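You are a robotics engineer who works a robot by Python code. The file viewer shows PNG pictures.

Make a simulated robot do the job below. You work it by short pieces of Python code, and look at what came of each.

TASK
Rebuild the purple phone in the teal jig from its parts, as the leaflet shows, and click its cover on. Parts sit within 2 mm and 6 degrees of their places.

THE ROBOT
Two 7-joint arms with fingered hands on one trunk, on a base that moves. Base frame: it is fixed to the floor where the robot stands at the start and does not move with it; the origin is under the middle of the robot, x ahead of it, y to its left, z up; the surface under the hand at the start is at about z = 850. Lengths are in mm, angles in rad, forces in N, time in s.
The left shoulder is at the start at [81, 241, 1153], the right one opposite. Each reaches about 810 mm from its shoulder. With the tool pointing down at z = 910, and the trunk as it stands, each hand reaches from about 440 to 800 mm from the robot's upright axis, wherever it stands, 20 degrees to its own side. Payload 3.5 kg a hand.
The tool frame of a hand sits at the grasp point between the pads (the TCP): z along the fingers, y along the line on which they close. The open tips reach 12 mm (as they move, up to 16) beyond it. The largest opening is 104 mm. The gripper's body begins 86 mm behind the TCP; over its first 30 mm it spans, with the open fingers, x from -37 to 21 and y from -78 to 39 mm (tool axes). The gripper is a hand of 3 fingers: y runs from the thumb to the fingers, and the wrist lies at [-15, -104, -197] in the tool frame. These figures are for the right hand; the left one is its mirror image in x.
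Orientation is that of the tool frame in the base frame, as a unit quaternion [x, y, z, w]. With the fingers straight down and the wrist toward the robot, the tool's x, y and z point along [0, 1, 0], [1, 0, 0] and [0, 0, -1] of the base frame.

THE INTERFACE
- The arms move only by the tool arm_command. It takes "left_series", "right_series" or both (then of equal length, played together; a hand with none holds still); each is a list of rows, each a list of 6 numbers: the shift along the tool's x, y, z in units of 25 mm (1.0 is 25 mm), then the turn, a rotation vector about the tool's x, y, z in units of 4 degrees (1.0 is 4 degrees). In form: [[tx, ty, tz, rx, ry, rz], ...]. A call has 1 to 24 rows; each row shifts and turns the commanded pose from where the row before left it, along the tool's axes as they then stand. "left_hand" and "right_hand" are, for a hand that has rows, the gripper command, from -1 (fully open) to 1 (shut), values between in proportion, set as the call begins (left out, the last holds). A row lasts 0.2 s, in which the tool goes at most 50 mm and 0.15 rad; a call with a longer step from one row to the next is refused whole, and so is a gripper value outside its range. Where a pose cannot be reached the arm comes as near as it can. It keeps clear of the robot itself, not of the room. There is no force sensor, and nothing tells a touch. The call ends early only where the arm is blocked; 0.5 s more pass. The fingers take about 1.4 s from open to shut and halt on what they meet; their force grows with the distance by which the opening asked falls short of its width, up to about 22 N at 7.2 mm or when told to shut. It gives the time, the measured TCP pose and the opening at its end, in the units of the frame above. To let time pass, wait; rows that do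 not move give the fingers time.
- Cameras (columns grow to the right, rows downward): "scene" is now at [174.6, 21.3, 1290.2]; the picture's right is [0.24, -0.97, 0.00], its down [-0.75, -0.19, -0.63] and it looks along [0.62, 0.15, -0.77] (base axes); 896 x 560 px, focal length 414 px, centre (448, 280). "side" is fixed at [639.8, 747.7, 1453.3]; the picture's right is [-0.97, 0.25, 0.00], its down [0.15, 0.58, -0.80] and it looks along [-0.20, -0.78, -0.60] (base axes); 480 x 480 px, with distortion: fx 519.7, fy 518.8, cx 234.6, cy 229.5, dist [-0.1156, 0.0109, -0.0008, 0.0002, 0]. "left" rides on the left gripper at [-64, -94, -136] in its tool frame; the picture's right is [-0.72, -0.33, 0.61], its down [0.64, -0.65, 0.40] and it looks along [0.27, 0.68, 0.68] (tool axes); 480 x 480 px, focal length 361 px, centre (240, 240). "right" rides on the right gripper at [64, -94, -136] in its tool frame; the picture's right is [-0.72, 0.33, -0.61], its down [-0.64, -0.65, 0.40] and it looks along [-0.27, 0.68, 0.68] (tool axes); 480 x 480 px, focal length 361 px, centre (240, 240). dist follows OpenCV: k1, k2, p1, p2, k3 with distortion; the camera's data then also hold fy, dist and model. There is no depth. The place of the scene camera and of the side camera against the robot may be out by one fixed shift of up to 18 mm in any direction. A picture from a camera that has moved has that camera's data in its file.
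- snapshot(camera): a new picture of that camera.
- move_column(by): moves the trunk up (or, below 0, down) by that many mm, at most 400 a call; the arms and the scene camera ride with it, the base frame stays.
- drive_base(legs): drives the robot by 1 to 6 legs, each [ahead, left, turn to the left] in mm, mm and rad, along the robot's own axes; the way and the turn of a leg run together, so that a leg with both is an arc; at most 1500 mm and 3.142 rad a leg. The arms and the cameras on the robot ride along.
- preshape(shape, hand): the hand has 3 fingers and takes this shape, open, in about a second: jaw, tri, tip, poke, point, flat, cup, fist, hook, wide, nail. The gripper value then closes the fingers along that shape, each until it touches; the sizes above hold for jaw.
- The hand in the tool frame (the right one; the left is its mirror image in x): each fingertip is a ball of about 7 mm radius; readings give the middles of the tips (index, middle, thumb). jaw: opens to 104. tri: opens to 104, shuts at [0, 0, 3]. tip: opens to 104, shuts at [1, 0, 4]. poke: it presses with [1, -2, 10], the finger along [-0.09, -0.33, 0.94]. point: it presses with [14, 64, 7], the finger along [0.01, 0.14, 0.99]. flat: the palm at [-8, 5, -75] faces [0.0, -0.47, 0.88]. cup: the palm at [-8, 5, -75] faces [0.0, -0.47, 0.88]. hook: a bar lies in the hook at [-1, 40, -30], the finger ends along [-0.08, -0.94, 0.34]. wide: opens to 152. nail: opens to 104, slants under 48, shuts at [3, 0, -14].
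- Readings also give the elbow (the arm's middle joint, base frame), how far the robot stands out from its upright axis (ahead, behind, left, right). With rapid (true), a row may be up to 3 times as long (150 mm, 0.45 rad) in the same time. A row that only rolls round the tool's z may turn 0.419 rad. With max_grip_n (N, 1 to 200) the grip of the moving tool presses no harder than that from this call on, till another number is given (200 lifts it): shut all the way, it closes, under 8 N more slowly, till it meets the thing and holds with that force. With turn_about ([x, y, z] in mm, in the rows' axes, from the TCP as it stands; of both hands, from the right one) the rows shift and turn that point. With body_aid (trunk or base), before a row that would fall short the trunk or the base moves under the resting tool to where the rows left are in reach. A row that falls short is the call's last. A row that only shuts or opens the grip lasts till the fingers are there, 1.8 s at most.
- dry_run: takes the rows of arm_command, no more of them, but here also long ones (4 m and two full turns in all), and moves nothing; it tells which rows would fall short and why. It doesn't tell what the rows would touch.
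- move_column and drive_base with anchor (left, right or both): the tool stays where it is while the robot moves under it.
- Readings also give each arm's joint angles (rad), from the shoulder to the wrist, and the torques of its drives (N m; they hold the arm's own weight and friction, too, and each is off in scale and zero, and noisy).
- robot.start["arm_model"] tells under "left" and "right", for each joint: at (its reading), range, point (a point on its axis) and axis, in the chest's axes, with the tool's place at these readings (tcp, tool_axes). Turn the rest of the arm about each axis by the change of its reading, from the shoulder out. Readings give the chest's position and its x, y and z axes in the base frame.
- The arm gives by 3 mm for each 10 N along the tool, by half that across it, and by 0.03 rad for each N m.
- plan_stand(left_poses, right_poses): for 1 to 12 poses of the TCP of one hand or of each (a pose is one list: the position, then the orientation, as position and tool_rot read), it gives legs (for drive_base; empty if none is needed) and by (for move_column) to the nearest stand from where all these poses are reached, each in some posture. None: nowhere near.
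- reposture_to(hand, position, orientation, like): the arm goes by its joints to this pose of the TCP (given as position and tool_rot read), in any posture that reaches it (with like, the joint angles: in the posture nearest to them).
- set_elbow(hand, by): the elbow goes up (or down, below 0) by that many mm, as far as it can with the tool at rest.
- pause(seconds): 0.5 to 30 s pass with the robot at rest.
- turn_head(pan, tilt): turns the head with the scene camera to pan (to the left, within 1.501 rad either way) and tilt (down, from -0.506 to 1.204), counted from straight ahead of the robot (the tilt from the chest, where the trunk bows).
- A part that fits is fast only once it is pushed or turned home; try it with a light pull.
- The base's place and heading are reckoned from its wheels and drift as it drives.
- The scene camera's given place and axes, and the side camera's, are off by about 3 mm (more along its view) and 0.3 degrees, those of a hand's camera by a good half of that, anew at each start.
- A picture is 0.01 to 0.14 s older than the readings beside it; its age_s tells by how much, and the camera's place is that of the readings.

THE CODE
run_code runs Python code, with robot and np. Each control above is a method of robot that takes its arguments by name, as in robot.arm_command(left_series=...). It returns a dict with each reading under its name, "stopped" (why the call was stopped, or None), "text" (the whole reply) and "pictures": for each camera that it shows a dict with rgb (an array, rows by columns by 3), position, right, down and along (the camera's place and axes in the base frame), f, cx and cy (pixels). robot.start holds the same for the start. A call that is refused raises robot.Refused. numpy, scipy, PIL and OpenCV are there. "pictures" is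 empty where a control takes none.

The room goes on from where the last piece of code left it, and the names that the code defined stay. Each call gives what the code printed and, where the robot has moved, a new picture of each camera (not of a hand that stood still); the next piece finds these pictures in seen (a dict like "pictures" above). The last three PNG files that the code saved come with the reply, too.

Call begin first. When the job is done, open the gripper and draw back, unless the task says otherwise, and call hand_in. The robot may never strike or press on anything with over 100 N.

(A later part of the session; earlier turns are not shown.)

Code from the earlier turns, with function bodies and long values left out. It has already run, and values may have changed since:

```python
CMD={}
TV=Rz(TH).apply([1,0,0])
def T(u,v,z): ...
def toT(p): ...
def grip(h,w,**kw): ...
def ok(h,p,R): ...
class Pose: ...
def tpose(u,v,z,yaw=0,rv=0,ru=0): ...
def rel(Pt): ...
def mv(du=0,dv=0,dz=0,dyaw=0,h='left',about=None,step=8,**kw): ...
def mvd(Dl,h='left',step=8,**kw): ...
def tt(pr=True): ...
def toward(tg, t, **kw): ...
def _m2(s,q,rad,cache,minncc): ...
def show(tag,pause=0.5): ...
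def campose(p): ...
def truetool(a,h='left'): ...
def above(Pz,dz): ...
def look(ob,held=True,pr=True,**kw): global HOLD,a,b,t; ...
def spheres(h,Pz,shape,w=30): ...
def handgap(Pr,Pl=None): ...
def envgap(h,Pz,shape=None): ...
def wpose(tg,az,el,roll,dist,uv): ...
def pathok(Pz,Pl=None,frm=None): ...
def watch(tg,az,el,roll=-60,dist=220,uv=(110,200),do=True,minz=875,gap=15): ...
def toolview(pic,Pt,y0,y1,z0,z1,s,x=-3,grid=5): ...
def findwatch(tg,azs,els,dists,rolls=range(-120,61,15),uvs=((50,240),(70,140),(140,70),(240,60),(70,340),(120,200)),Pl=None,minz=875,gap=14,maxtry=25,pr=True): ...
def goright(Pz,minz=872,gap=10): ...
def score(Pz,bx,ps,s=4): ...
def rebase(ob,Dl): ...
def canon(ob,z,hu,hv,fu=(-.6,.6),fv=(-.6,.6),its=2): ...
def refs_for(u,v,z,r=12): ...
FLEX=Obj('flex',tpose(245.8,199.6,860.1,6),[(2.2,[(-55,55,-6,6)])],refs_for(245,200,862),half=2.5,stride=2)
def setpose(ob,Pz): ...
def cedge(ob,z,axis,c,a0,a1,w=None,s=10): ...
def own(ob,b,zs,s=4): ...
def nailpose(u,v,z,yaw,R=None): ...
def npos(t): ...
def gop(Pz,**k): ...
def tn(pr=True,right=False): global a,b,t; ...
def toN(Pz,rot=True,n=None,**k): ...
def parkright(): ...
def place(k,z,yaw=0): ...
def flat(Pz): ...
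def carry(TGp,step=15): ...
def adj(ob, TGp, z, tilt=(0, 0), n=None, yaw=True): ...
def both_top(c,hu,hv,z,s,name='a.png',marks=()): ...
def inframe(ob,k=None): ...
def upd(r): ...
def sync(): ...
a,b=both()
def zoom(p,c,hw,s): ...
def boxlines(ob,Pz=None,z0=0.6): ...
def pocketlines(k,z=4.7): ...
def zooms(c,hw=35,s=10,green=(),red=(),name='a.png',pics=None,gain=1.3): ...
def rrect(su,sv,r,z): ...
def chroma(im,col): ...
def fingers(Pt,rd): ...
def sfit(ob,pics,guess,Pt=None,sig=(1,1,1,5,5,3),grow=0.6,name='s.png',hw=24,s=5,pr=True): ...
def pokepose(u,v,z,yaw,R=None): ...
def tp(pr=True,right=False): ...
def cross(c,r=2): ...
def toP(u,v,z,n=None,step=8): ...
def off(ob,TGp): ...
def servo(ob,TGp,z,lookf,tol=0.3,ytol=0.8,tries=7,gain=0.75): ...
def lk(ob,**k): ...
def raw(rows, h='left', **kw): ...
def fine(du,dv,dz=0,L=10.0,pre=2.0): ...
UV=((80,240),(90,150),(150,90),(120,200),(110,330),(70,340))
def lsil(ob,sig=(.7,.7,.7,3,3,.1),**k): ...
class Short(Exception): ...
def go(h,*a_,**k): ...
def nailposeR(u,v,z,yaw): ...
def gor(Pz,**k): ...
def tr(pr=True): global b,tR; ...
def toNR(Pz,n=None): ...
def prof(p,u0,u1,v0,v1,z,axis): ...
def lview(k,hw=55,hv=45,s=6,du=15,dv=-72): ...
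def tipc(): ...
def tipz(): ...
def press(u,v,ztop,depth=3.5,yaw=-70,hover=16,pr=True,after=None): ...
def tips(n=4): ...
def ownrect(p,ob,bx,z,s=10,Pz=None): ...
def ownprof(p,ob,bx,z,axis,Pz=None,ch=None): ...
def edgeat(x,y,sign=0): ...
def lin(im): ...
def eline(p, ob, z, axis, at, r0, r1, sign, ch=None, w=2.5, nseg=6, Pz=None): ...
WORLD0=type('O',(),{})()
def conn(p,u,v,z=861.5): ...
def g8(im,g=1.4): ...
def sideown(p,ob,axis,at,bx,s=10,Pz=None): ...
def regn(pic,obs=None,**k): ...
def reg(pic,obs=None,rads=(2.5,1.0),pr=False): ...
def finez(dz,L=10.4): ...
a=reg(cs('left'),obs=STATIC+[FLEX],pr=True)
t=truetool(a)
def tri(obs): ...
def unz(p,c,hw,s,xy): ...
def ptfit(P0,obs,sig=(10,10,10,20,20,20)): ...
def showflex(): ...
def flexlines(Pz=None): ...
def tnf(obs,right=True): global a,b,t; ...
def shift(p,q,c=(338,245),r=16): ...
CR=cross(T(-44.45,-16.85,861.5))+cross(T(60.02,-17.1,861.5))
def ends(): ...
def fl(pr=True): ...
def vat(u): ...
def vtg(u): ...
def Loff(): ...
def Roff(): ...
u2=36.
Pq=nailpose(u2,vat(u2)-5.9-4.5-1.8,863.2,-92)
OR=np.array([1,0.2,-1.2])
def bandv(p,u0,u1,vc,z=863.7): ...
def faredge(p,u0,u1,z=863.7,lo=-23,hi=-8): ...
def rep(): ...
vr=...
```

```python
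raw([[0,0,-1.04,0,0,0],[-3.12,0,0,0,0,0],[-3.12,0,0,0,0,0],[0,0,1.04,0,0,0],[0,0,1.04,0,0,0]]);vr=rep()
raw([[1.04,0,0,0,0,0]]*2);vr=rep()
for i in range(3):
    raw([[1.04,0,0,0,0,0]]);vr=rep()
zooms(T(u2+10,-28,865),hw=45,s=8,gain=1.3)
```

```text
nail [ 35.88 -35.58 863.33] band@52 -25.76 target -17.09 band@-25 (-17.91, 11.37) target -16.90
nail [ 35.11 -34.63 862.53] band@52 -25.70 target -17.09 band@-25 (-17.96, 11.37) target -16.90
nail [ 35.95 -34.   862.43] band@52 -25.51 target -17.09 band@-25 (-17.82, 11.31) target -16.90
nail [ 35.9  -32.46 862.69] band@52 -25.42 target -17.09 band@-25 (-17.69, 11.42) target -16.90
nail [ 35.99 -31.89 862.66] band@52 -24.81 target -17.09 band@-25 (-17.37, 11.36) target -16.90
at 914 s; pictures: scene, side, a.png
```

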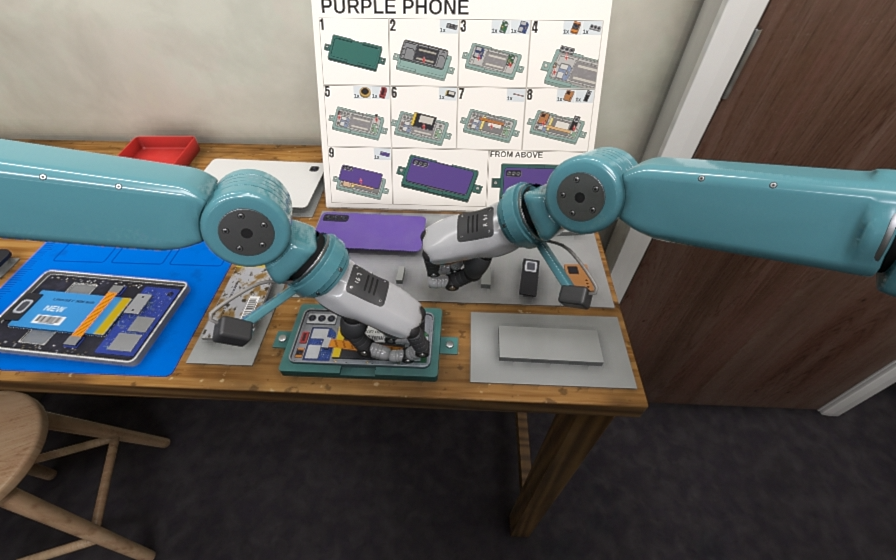

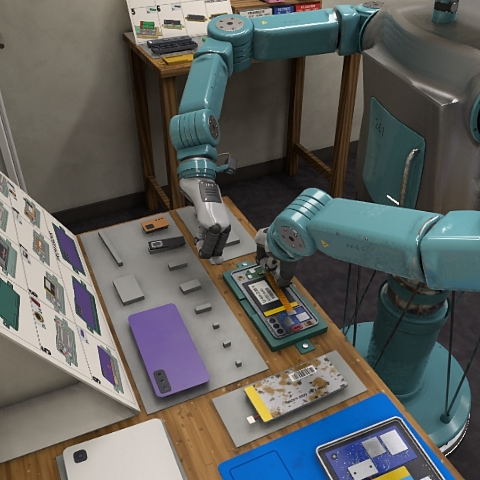

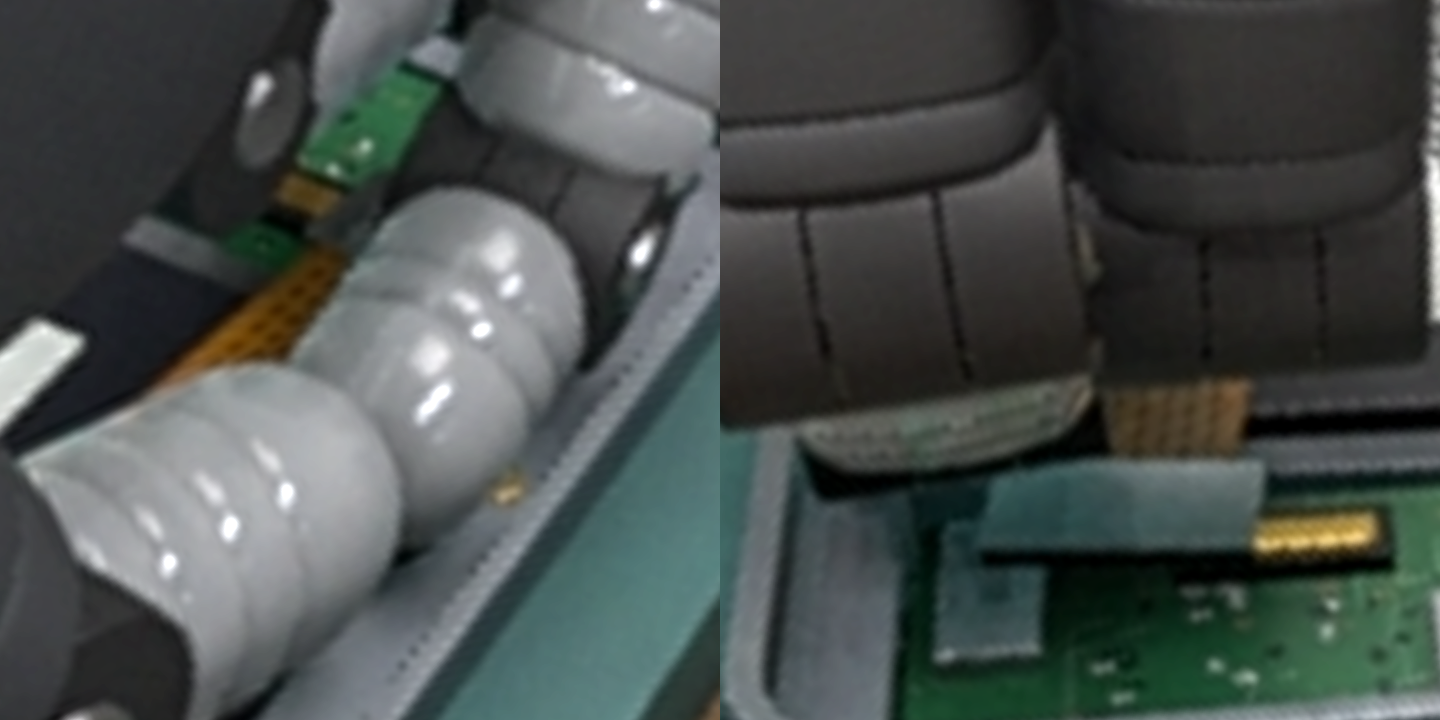

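```python
for i in range(5):
    raw([[1.04,0,0,0,0,0]]);vr=rep()
    if vr>-17.7:break
zooms(T(u2+10,-24,865),hw=45,s=8,gain=1.3)
```

```text
nail [ 36.01 -31.1  862.65] band@52 -24.23 target -17.09 band@-25 (-17.05, 11.31) target -16.90
nail [ 36.18 -29.68 862.7 ] band@52 -23.91 target -17.09 band@-25 (-16.88, 11.33) target -16.90
nail [ 36.26 -29.22 862.76] band@52 -23.70 target -17.09 band@-25 (-16.68, 11.3) target -16.90
nail [ 35.57 -27.9  862.98] band@52 -23.33 target -17.09 band@-25 (-16.27, 11.31) target -16.90
nail [ 35.51 -26.97 863.13] band@52 -23.06 target -17.09 band@-25 (-15.95, 11.37) target -16.90
at 919 s; pictures: scene, left, side, a.png
```

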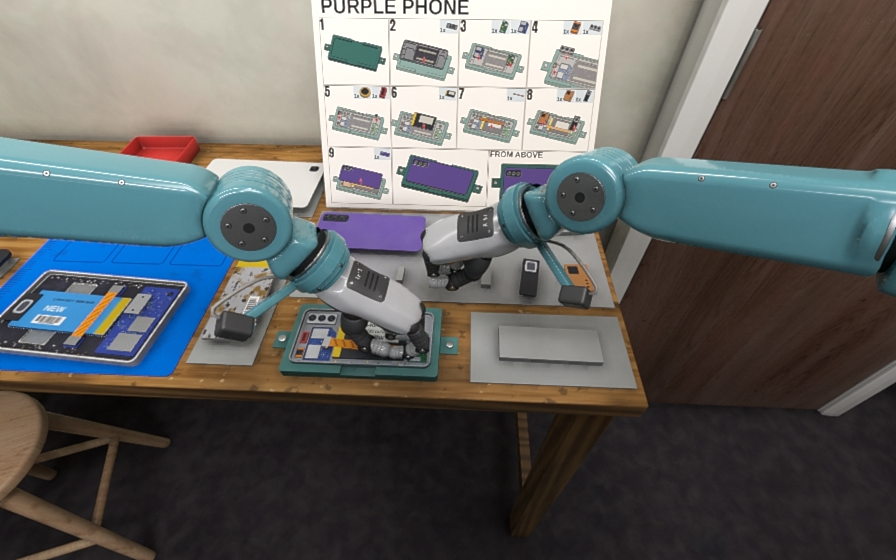

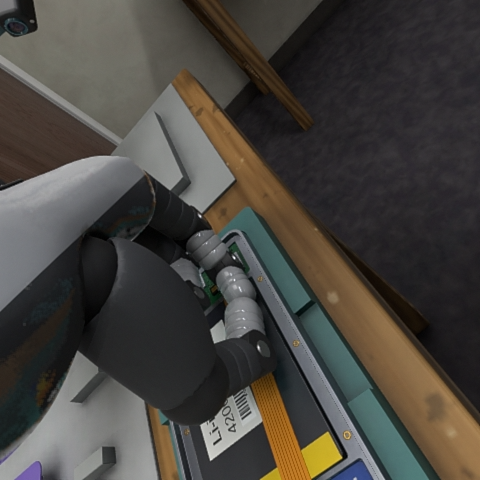

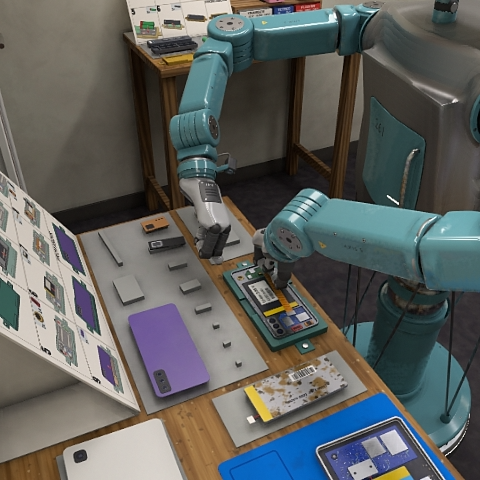

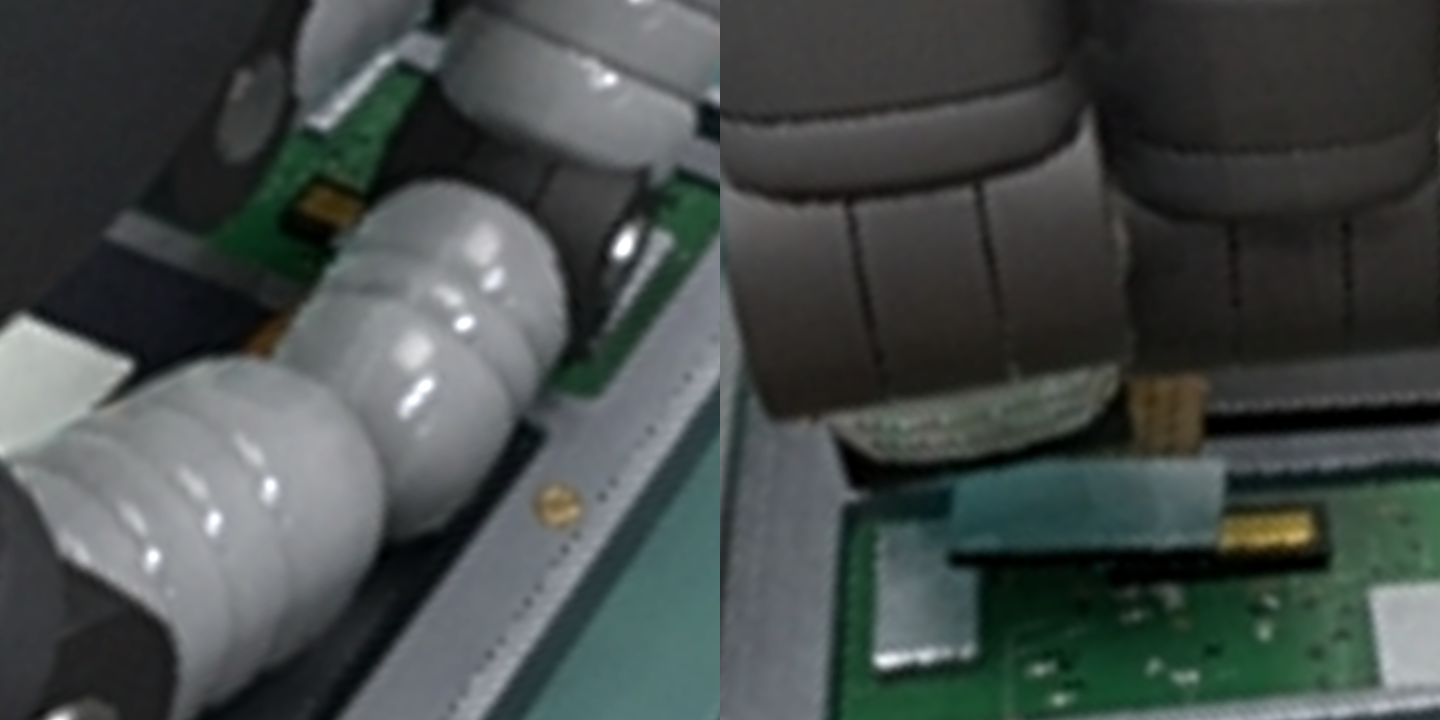

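```python
raw([[0,0,-3.12,0,0,0],[0,0,-12,0,0,0]])
grip('left',14,max_grip_n=3)
Pq=nailpose(59,-23.5,863.0,-2)
print(handgap(Pose(*CMD['right']),above(Pq,16)),ok('left',above(Pq,16).p,Pq.R))
gop(above(nailpose(20,-23.5,863.0,-2),16))
FLEX.pose=tpose(7,-19,861.45,-5.3)
fl()
zooms(FLEX.pose.p,hw=130,s=3,green=flexlines(),red=CR,gain=1.3)
```

```text
0.17856015822855653 ok
flex u 6.77 v -18.95 z 861.47 yaw -5.43 rotV -0.17 rotU 0.02 | n [52, 101] inl 140 med 0.05 sd [0.15 0.04 0.09 0.29 0.1  0.09]
L end off [-0.85  2.85] z 862.8 R end off [-1.19 -6.8 ] z 863.1 nail z 878.76
at 925 s; pictures: scene, left, side, a.png
```

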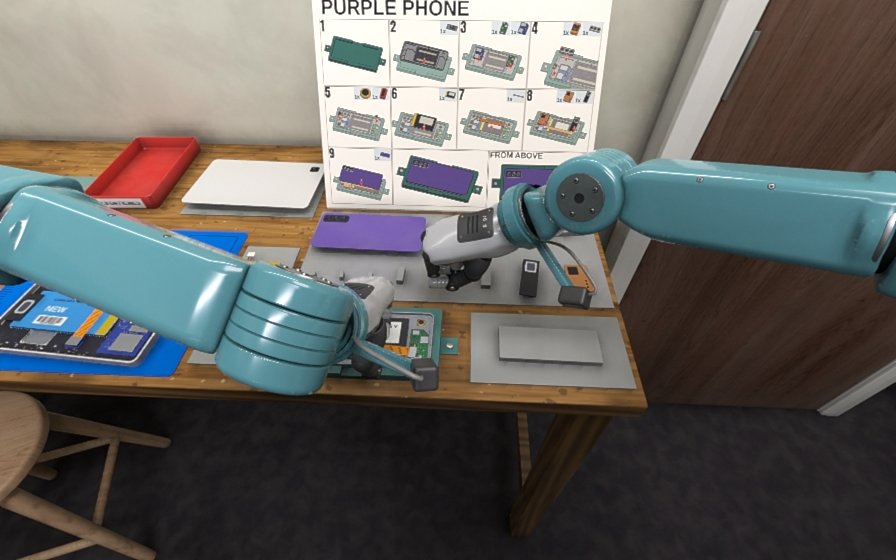

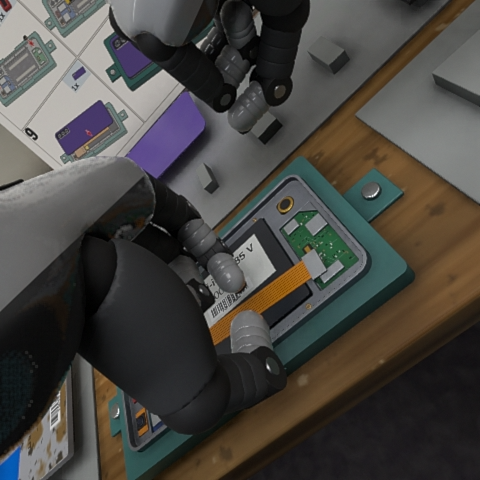

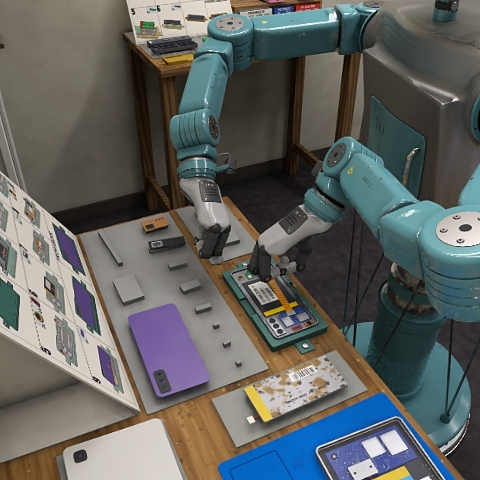

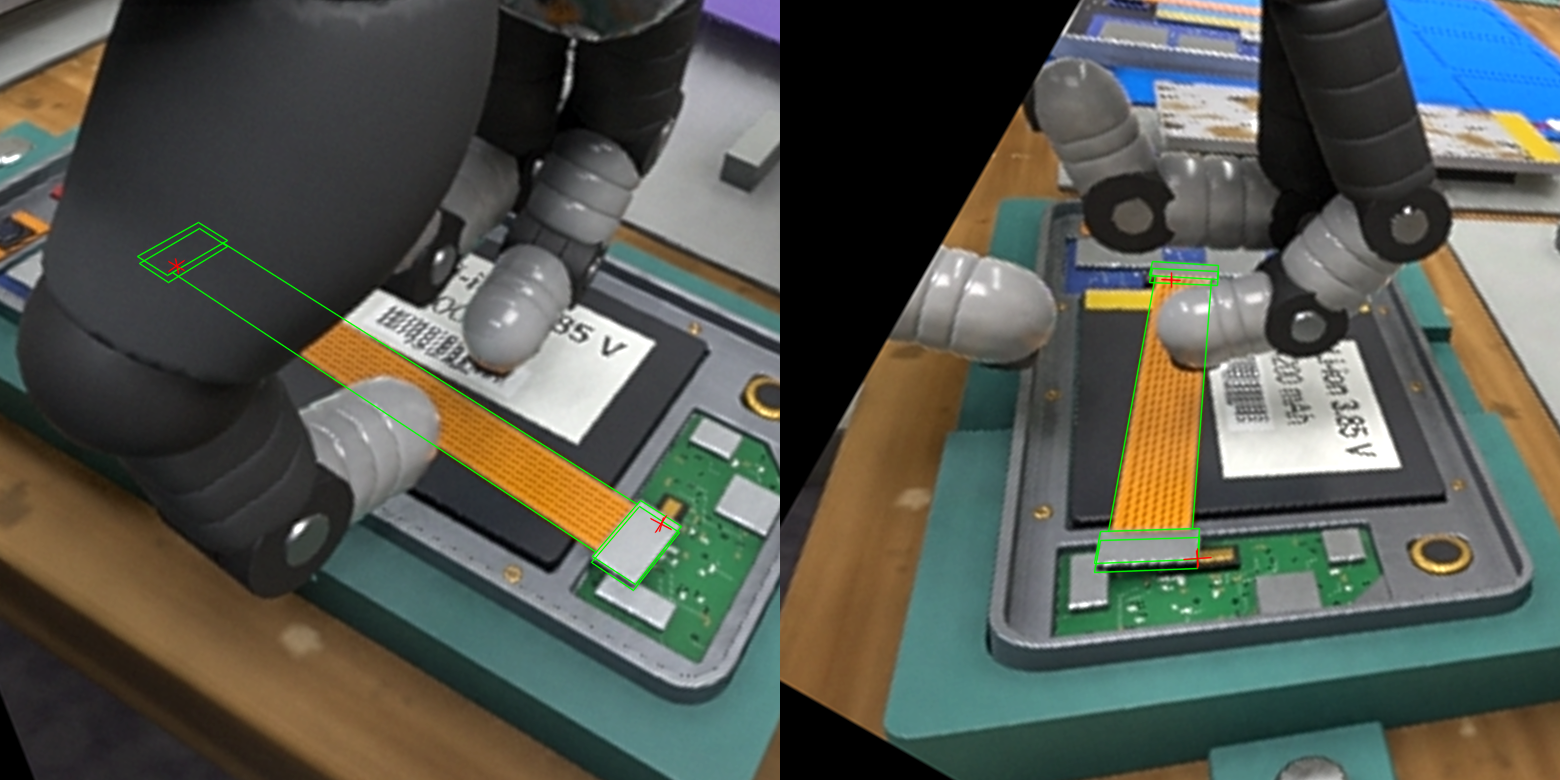

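```python
Pl=[Pq,above(Pq,20),Pose(Pq.p+8*TV,Pq.R),Pose(*CMD['left'])]
W=findwatch(T(35,-17,863),[88,92,84,96],[30,36,24],[230,250,270],uvs=UV,Pl=Pl,minz=888,gap=18)
print(goright(W))
tn(False)
vc=toT(FLEX.pose([52.3,0,1.5]))
Pq=nailpose(vc[0],vc[1]+1.0,863.0,-3)
toN(above(Pq,6));fl(False);print(npos(t))
zooms(T(vc[0],vc[1],865),hw=45,s=8,green=flexlines(),gain=1.3)
```

```text
view (88, 30, -45, 230, (90, 150)) [113.43  70.35 893.37] gap 18
True
L end off [-0.43  2.75] z 862.8 R end off [-0.77 -6.89] z 863.2 nail z 868.58
[ 59.02 -22.25 868.58  -2.73  -0.36   0.16]
at 929 s; pictures: scene, right, left, side, a.png
```

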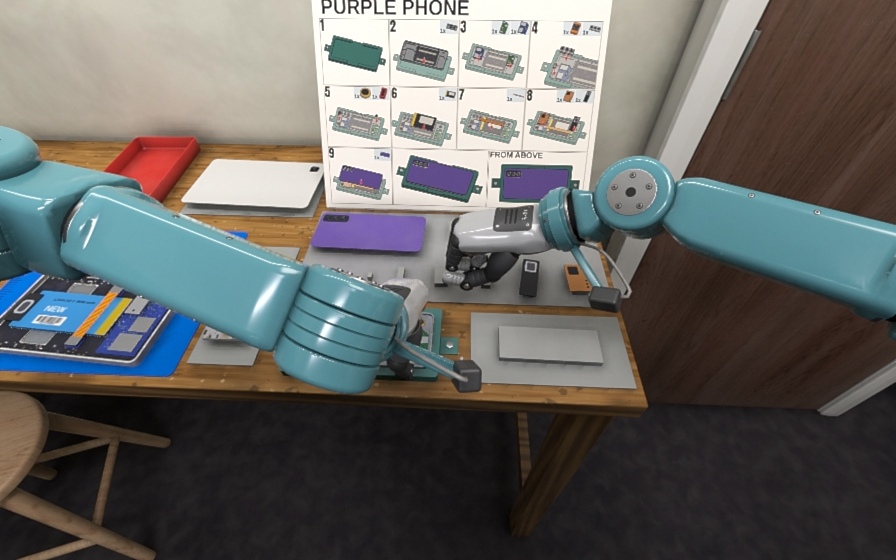

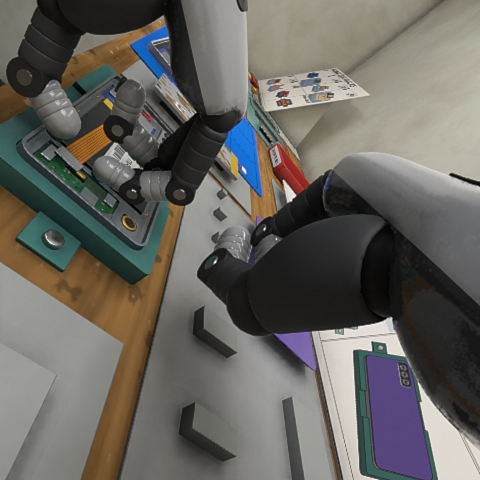

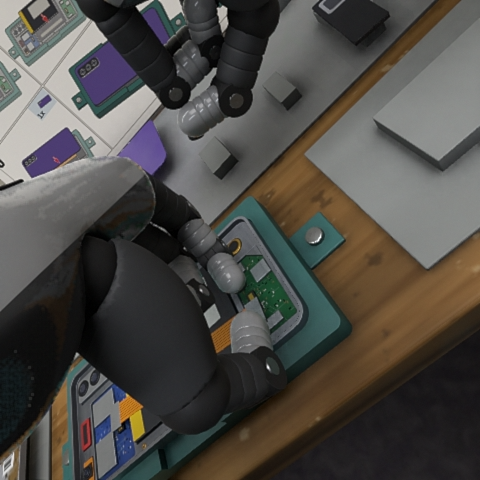

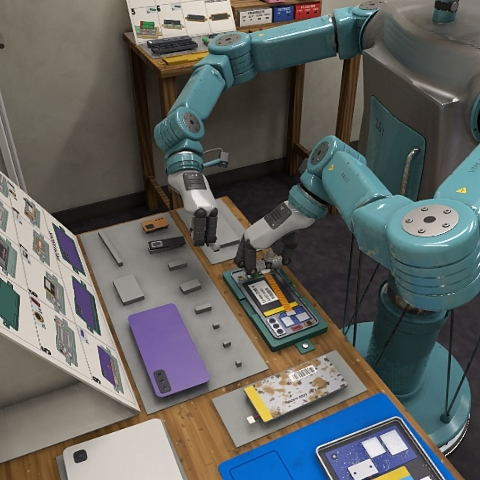

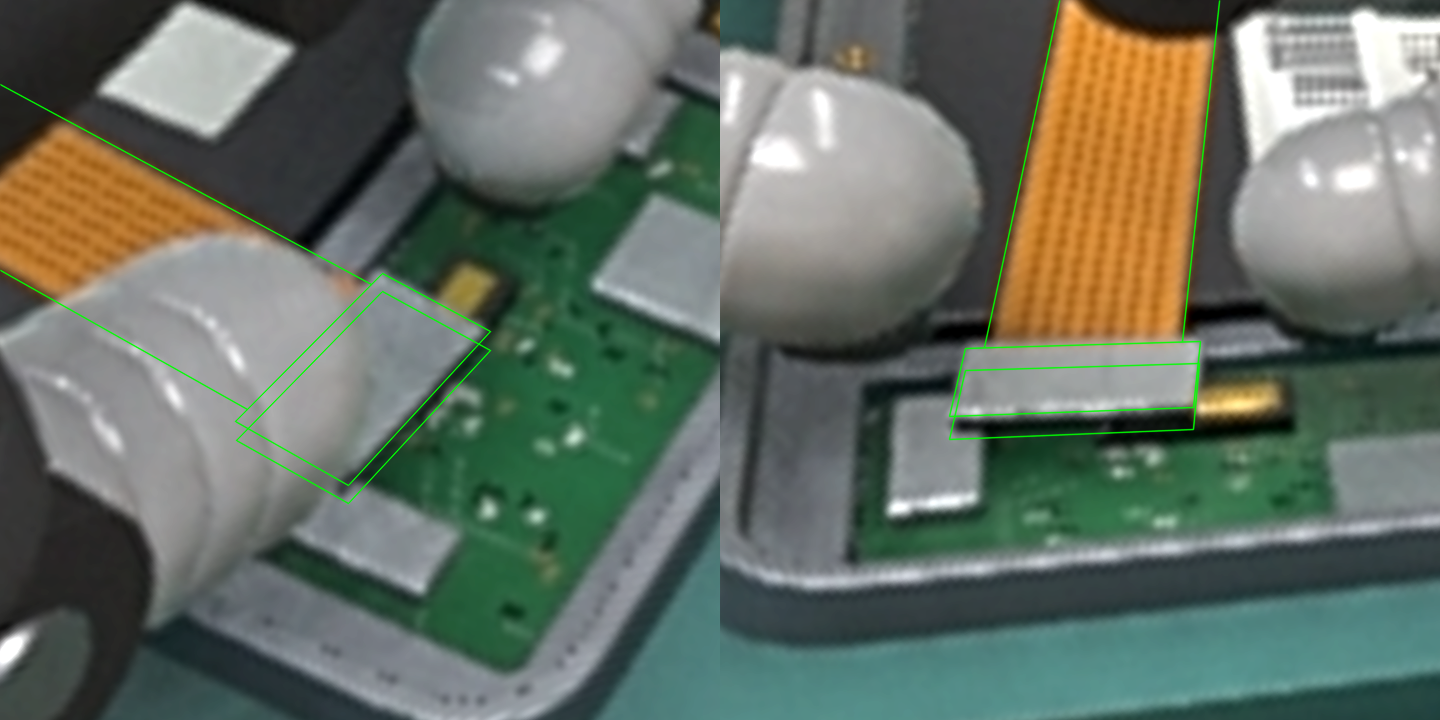

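```python
raw([[0,0,3.12,0,0,0],[0,0,2.08,0,0,0]]);fl(False);print(npos(t),npos(Pose(*CMD['left']))[2])
for i in range(3):
    raw([[0,1.04,0,0,0,0]]);fl(False);print(npos(t)[:3])
zooms(T(vc[0],vc[1]+2,865),hw=45,s=8,green=flexlines(),gain=1.3)
```

```text
L end off [-0.35  2.76] z 862.8 R end off [-0.69 -6.91] z 863.2 nail z 863.66
[ 58.98 -21.98 863.66  -2.73  -0.39   0.15] 863.9720368244999
L end off [-0.69 -0.97] z 862.9 R end off [-0.73 -6.54] z 863.3 nail z 863.57
[ 58.79 -20.86 863.57]
L end off [-0.7  -1.05] z 863.0 R end off [-0.73 -6.51] z 863.2 nail z 863.58
[ 58.79 -19.88 863.58]
L end off [-0.68 -0.94] z 862.9 R end off [-0.72 -6.53] z 863.2 nail z 863.58
[ 59.12 -19.38 863.58]
at 934 s; pictures: scene, left, side, a.png
```

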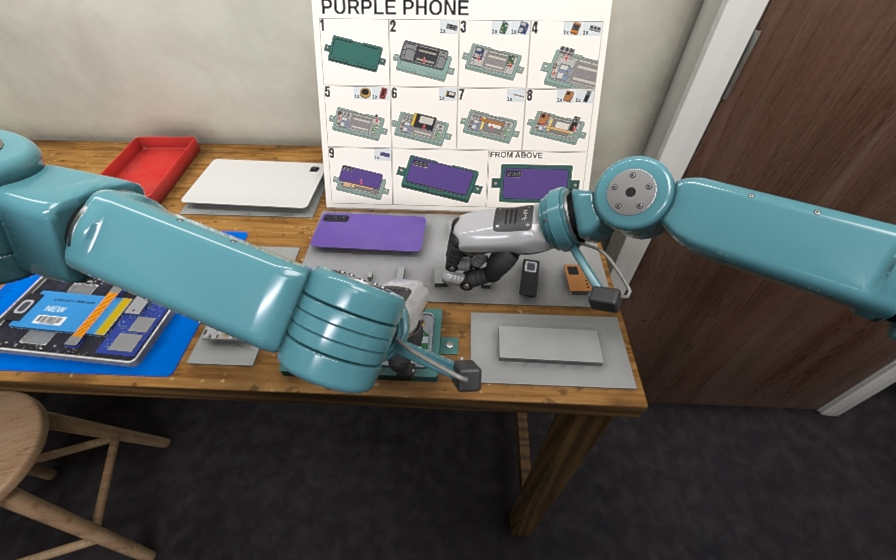

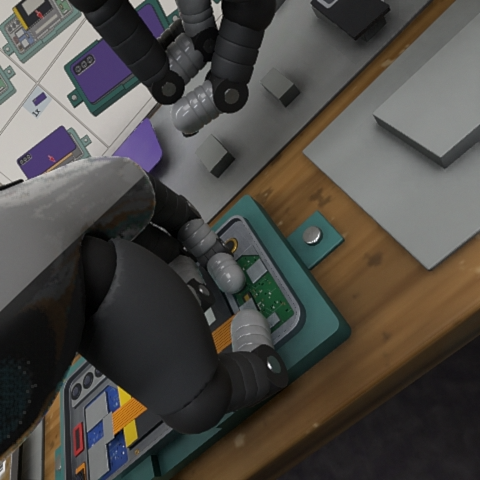

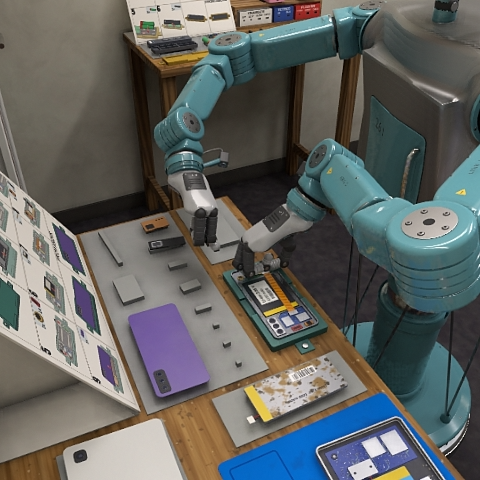

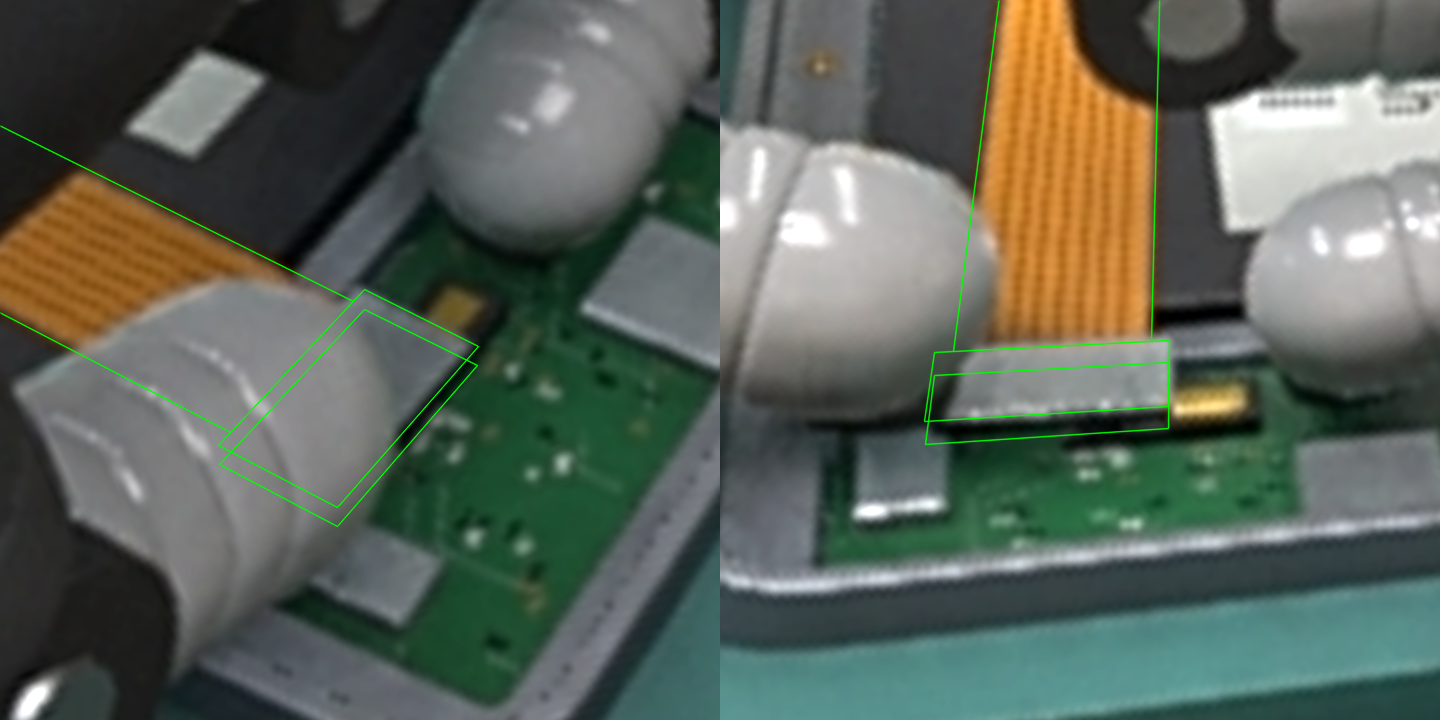

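```python
raw([[0,0,-1.04,0,0,0],[0,-2.08,0,0,0,0],[0,-1.04,0,0,0,0],[0,0,1.04,0,0,0],[0,0,1.04,0,0,0]]);fl(False);print(npos(t),npos(Pose(*CMD['left']))[2])
for i in range(4):
    raw([[0,1.04,0,0,0,0]]);fl(False);print(npos(t)[:3])
zooms(T(vc[0],vc[1]+2,865),hw=45,s=8,green=flexlines(),gain=1.3)
```

```text
L end off [-0.67 -1.01] z 862.9 R end off [-0.69 -6.39] z 863.3 nail z 863.21
[ 59.42 -22.63 863.21  -2.73  -0.38   0.14] 862.9320400920088
L end off [-0.61 -1.04] z 862.9 R end off [-0.63 -6.46] z 863.3 nail z 863.46
[ 59.53 -21.49 863.46]
L end off [-0.69 -1.03] z 862.9 R end off [-0.7  -6.16] z 863.2 nail z 863.63
[ 59.61 -20.54 863.63]
L end off [-0.94 -3.47] z 862.9 R end off [-0.82 -4.53] z 863.2 nail z 862.89
[ 59.52 -19.65 862.89]
L end off [-0.88 -3.54] z 862.9 R end off [-0.75 -3.61] z 863.2 nail z 863.08
[ 59.36 -18.54 863.08]
at 940 s; pictures: scene, side, a.png
```

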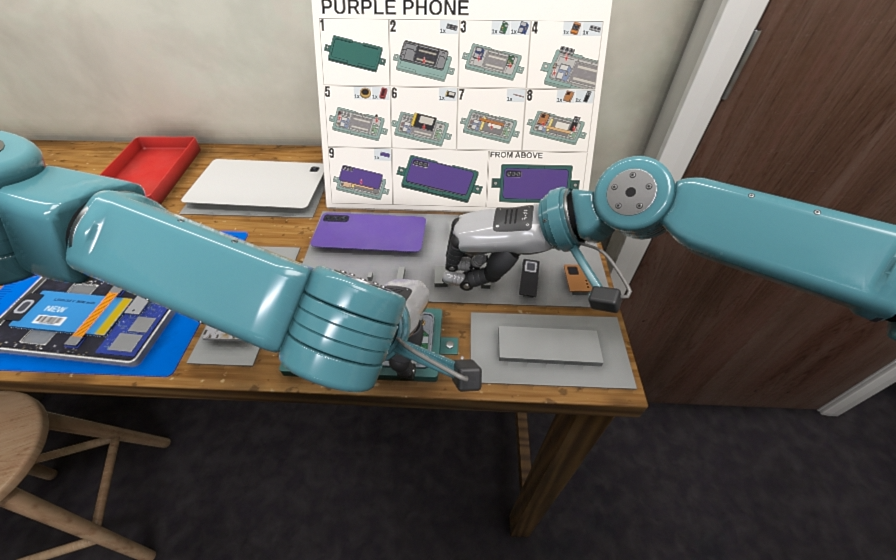

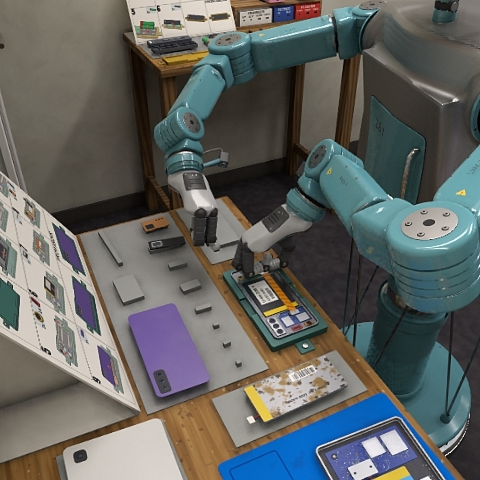

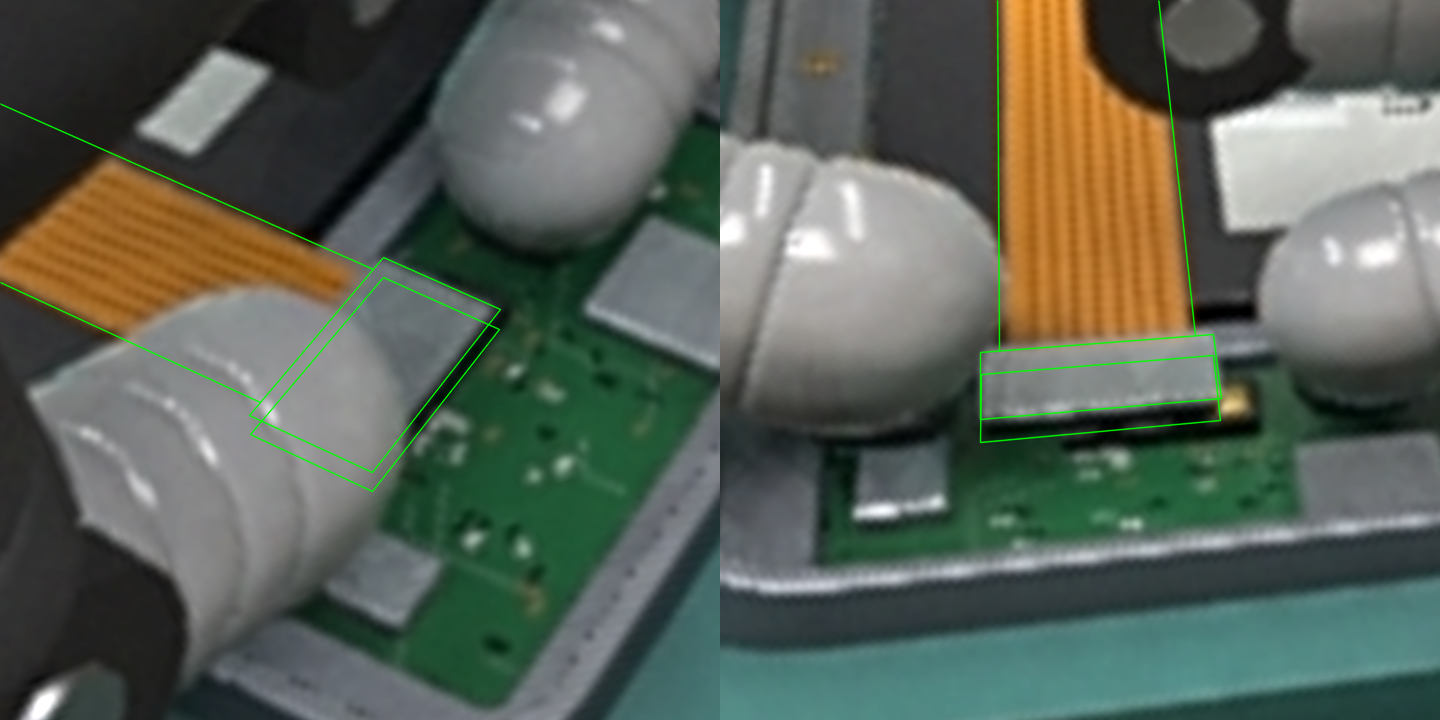

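```python
for i in range(5):
    if Roff()[1]>-0.55:break
    raw([[-1.04 if i==1 else 0,1.04,0,0,0,0]]);fl(False);print(npos(t)[:3])
zooms(FLEX.pose.p,hw=130,s=3,green=flexlines(),red=CR,gain=1.3)
```

```text
L end off [-0.86 -3.67] z 862.9 R end off [-0.74 -2.3 ] z 863.2 nail z 862.60
[ 59.27 -17.31 862.6 ]
L end off [-1.   -3.75] z 862.9 R end off [-0.9  -1.26] z 863.1 nail z 862.74
[ 60.23 -16.36 862.74]
L end off [-1.06 -3.81] z 862.9 R end off [-0.98 -0.29] z 863.1 nail z 862.74
[ 60.17 -15.3  862.74]
at 944 s; pictures: scene, left, side, a.png
```

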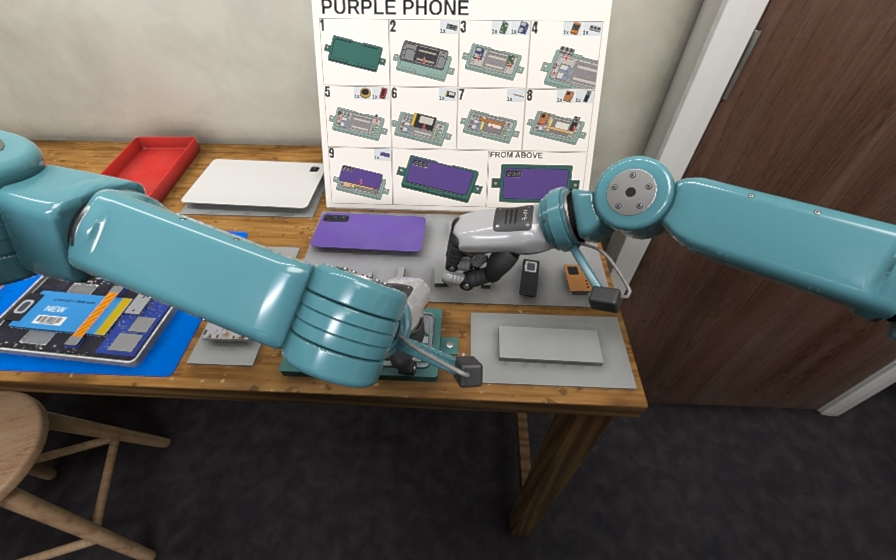

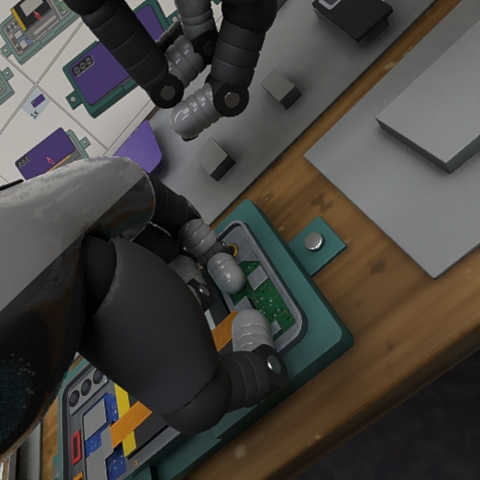

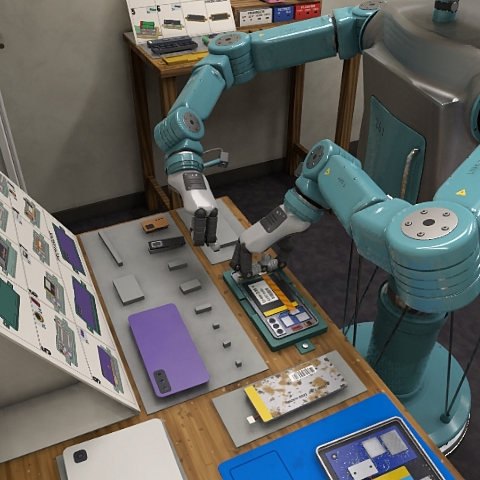

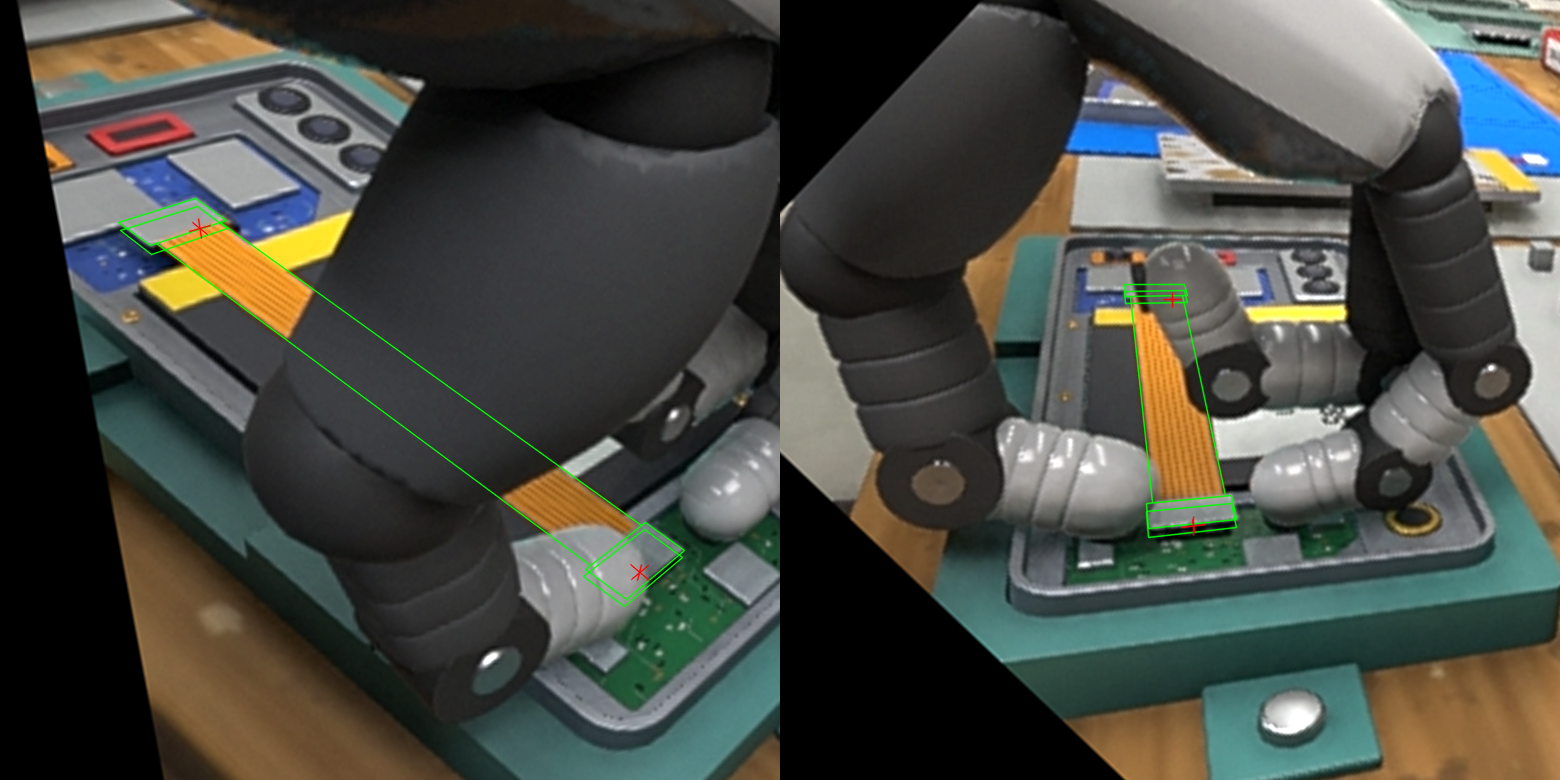

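```python
raw([[0,-1.04,0,0,0,0],[0,0,-3.12,0,0,0],[0,0,-6.24,0,0,0]])
tn(False)
vc=toT(FLEX.pose([-52.3,0,1.5]))
Pq=nailpose(vc[0]+2,vc[1]+1.2,862.8,3)
toN(above(Pq,8),step=15);tn(False);toN(above(Pq,5));fl(False);print(npos(t),npos(Pq))
zooms(T(vc[0],vc[1],865),hw=45,s=8,green=flexlines(),gain=1.3)
```

```text
L end off [-1.51 -3.68] z 862.6 R end off [-1.43 -0.34] z 863.3 nail z 867.90
[-44.24 -20.02 867.9    3.27  -0.2   -0.17] [-43.51 -19.46 862.8    3.     0.     0.  ]
at 949 s; pictures: scene, left, side, a.png
```

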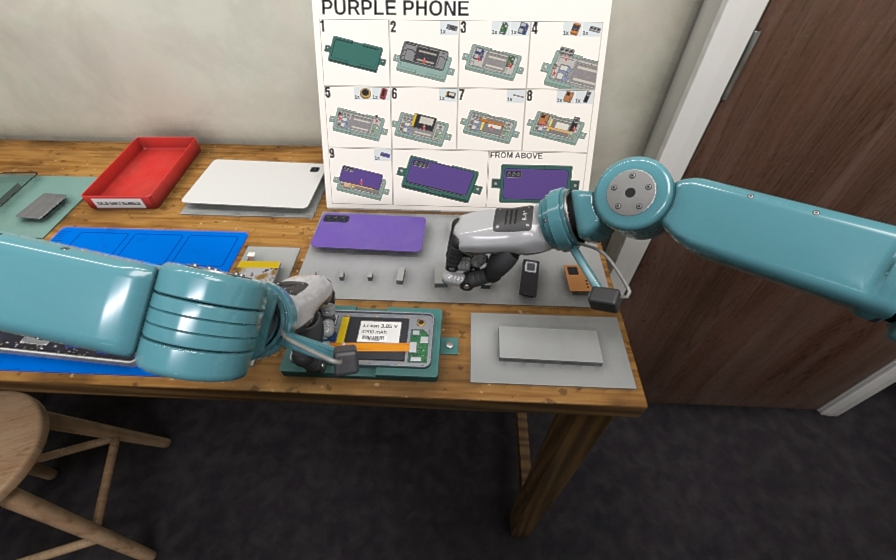

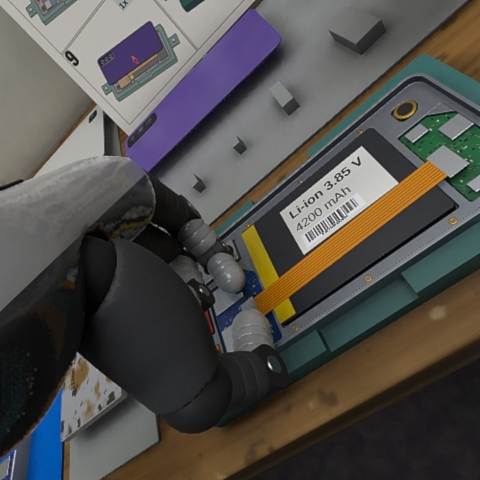

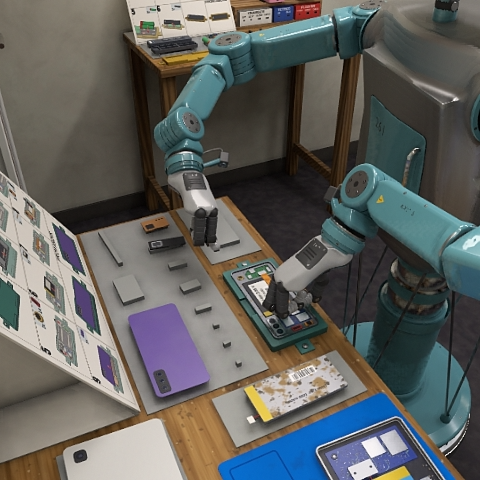

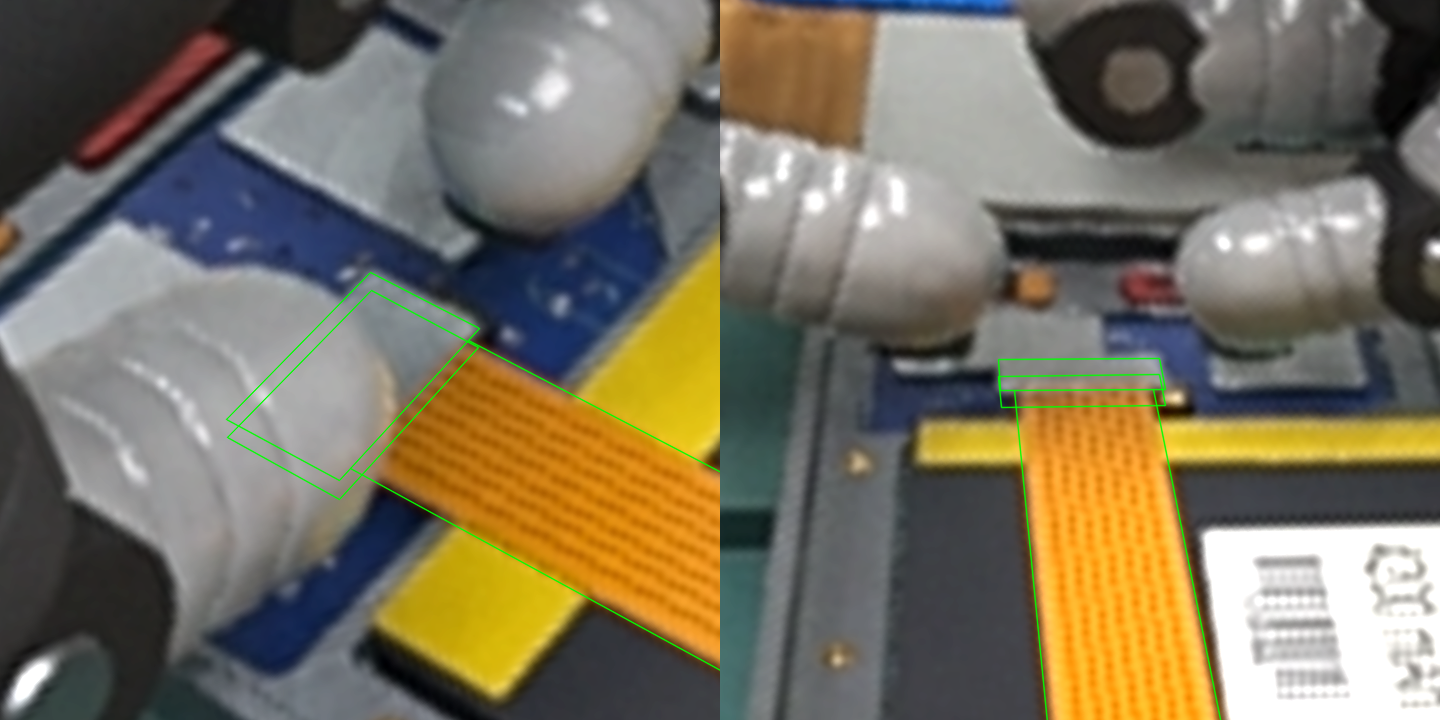

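```python
raw([[0,0,3.12,0,0,0],[0,0,2.08,0,0,0]]);fl(False);print(npos(t),npos(Pose(*CMD['left']))[2])
for i in range(8):
    if Loff()[1]>-0.55:break
    raw([[0,1.04,0,0,0,0]]);fl(False);print(npos(t)[:3])
zooms(FLEX.pose.p,hw=130,s=3,green=flexlines(),red=CR,gain=1.3)
```

```text
L end off [-1.66 -3.7 ] z 862.6 R end off [-1.58 -0.34] z 863.3 nail z 863.04
[-43.21 -20.   863.04   3.27  -0.2   -0.21] 863.5396300244857
L end off [-1.61 -3.7 ] z 862.7 R end off [-1.52 -0.3 ] z 863.2 nail z 863.03
[-43.76 -18.6  863.03]
L end off [-1.63 -2.8 ] z 862.7 R end off [-1.52 -0.42] z 863.2 nail z 863.07
[-43.77 -17.64 863.07]
L end off [-1.66 -1.78] z 862.8 R end off [-1.54 -0.52] z 863.2 nail z 863.11
[-43.86 -16.62 863.11]
L end off [-1.66 -0.8 ] z 862.8 R end off [-1.53 -0.6 ] z 863.2 nail z 863.14
[-43.88 -15.58 863.14]
L end off [-1.58  0.24] z 862.7 R end off [-1.46 -0.75] z 863.2 nail z 863.19
[-43.88 -14.56 863.19]
at 956 s; pictures: scene, left, side, a.png
```

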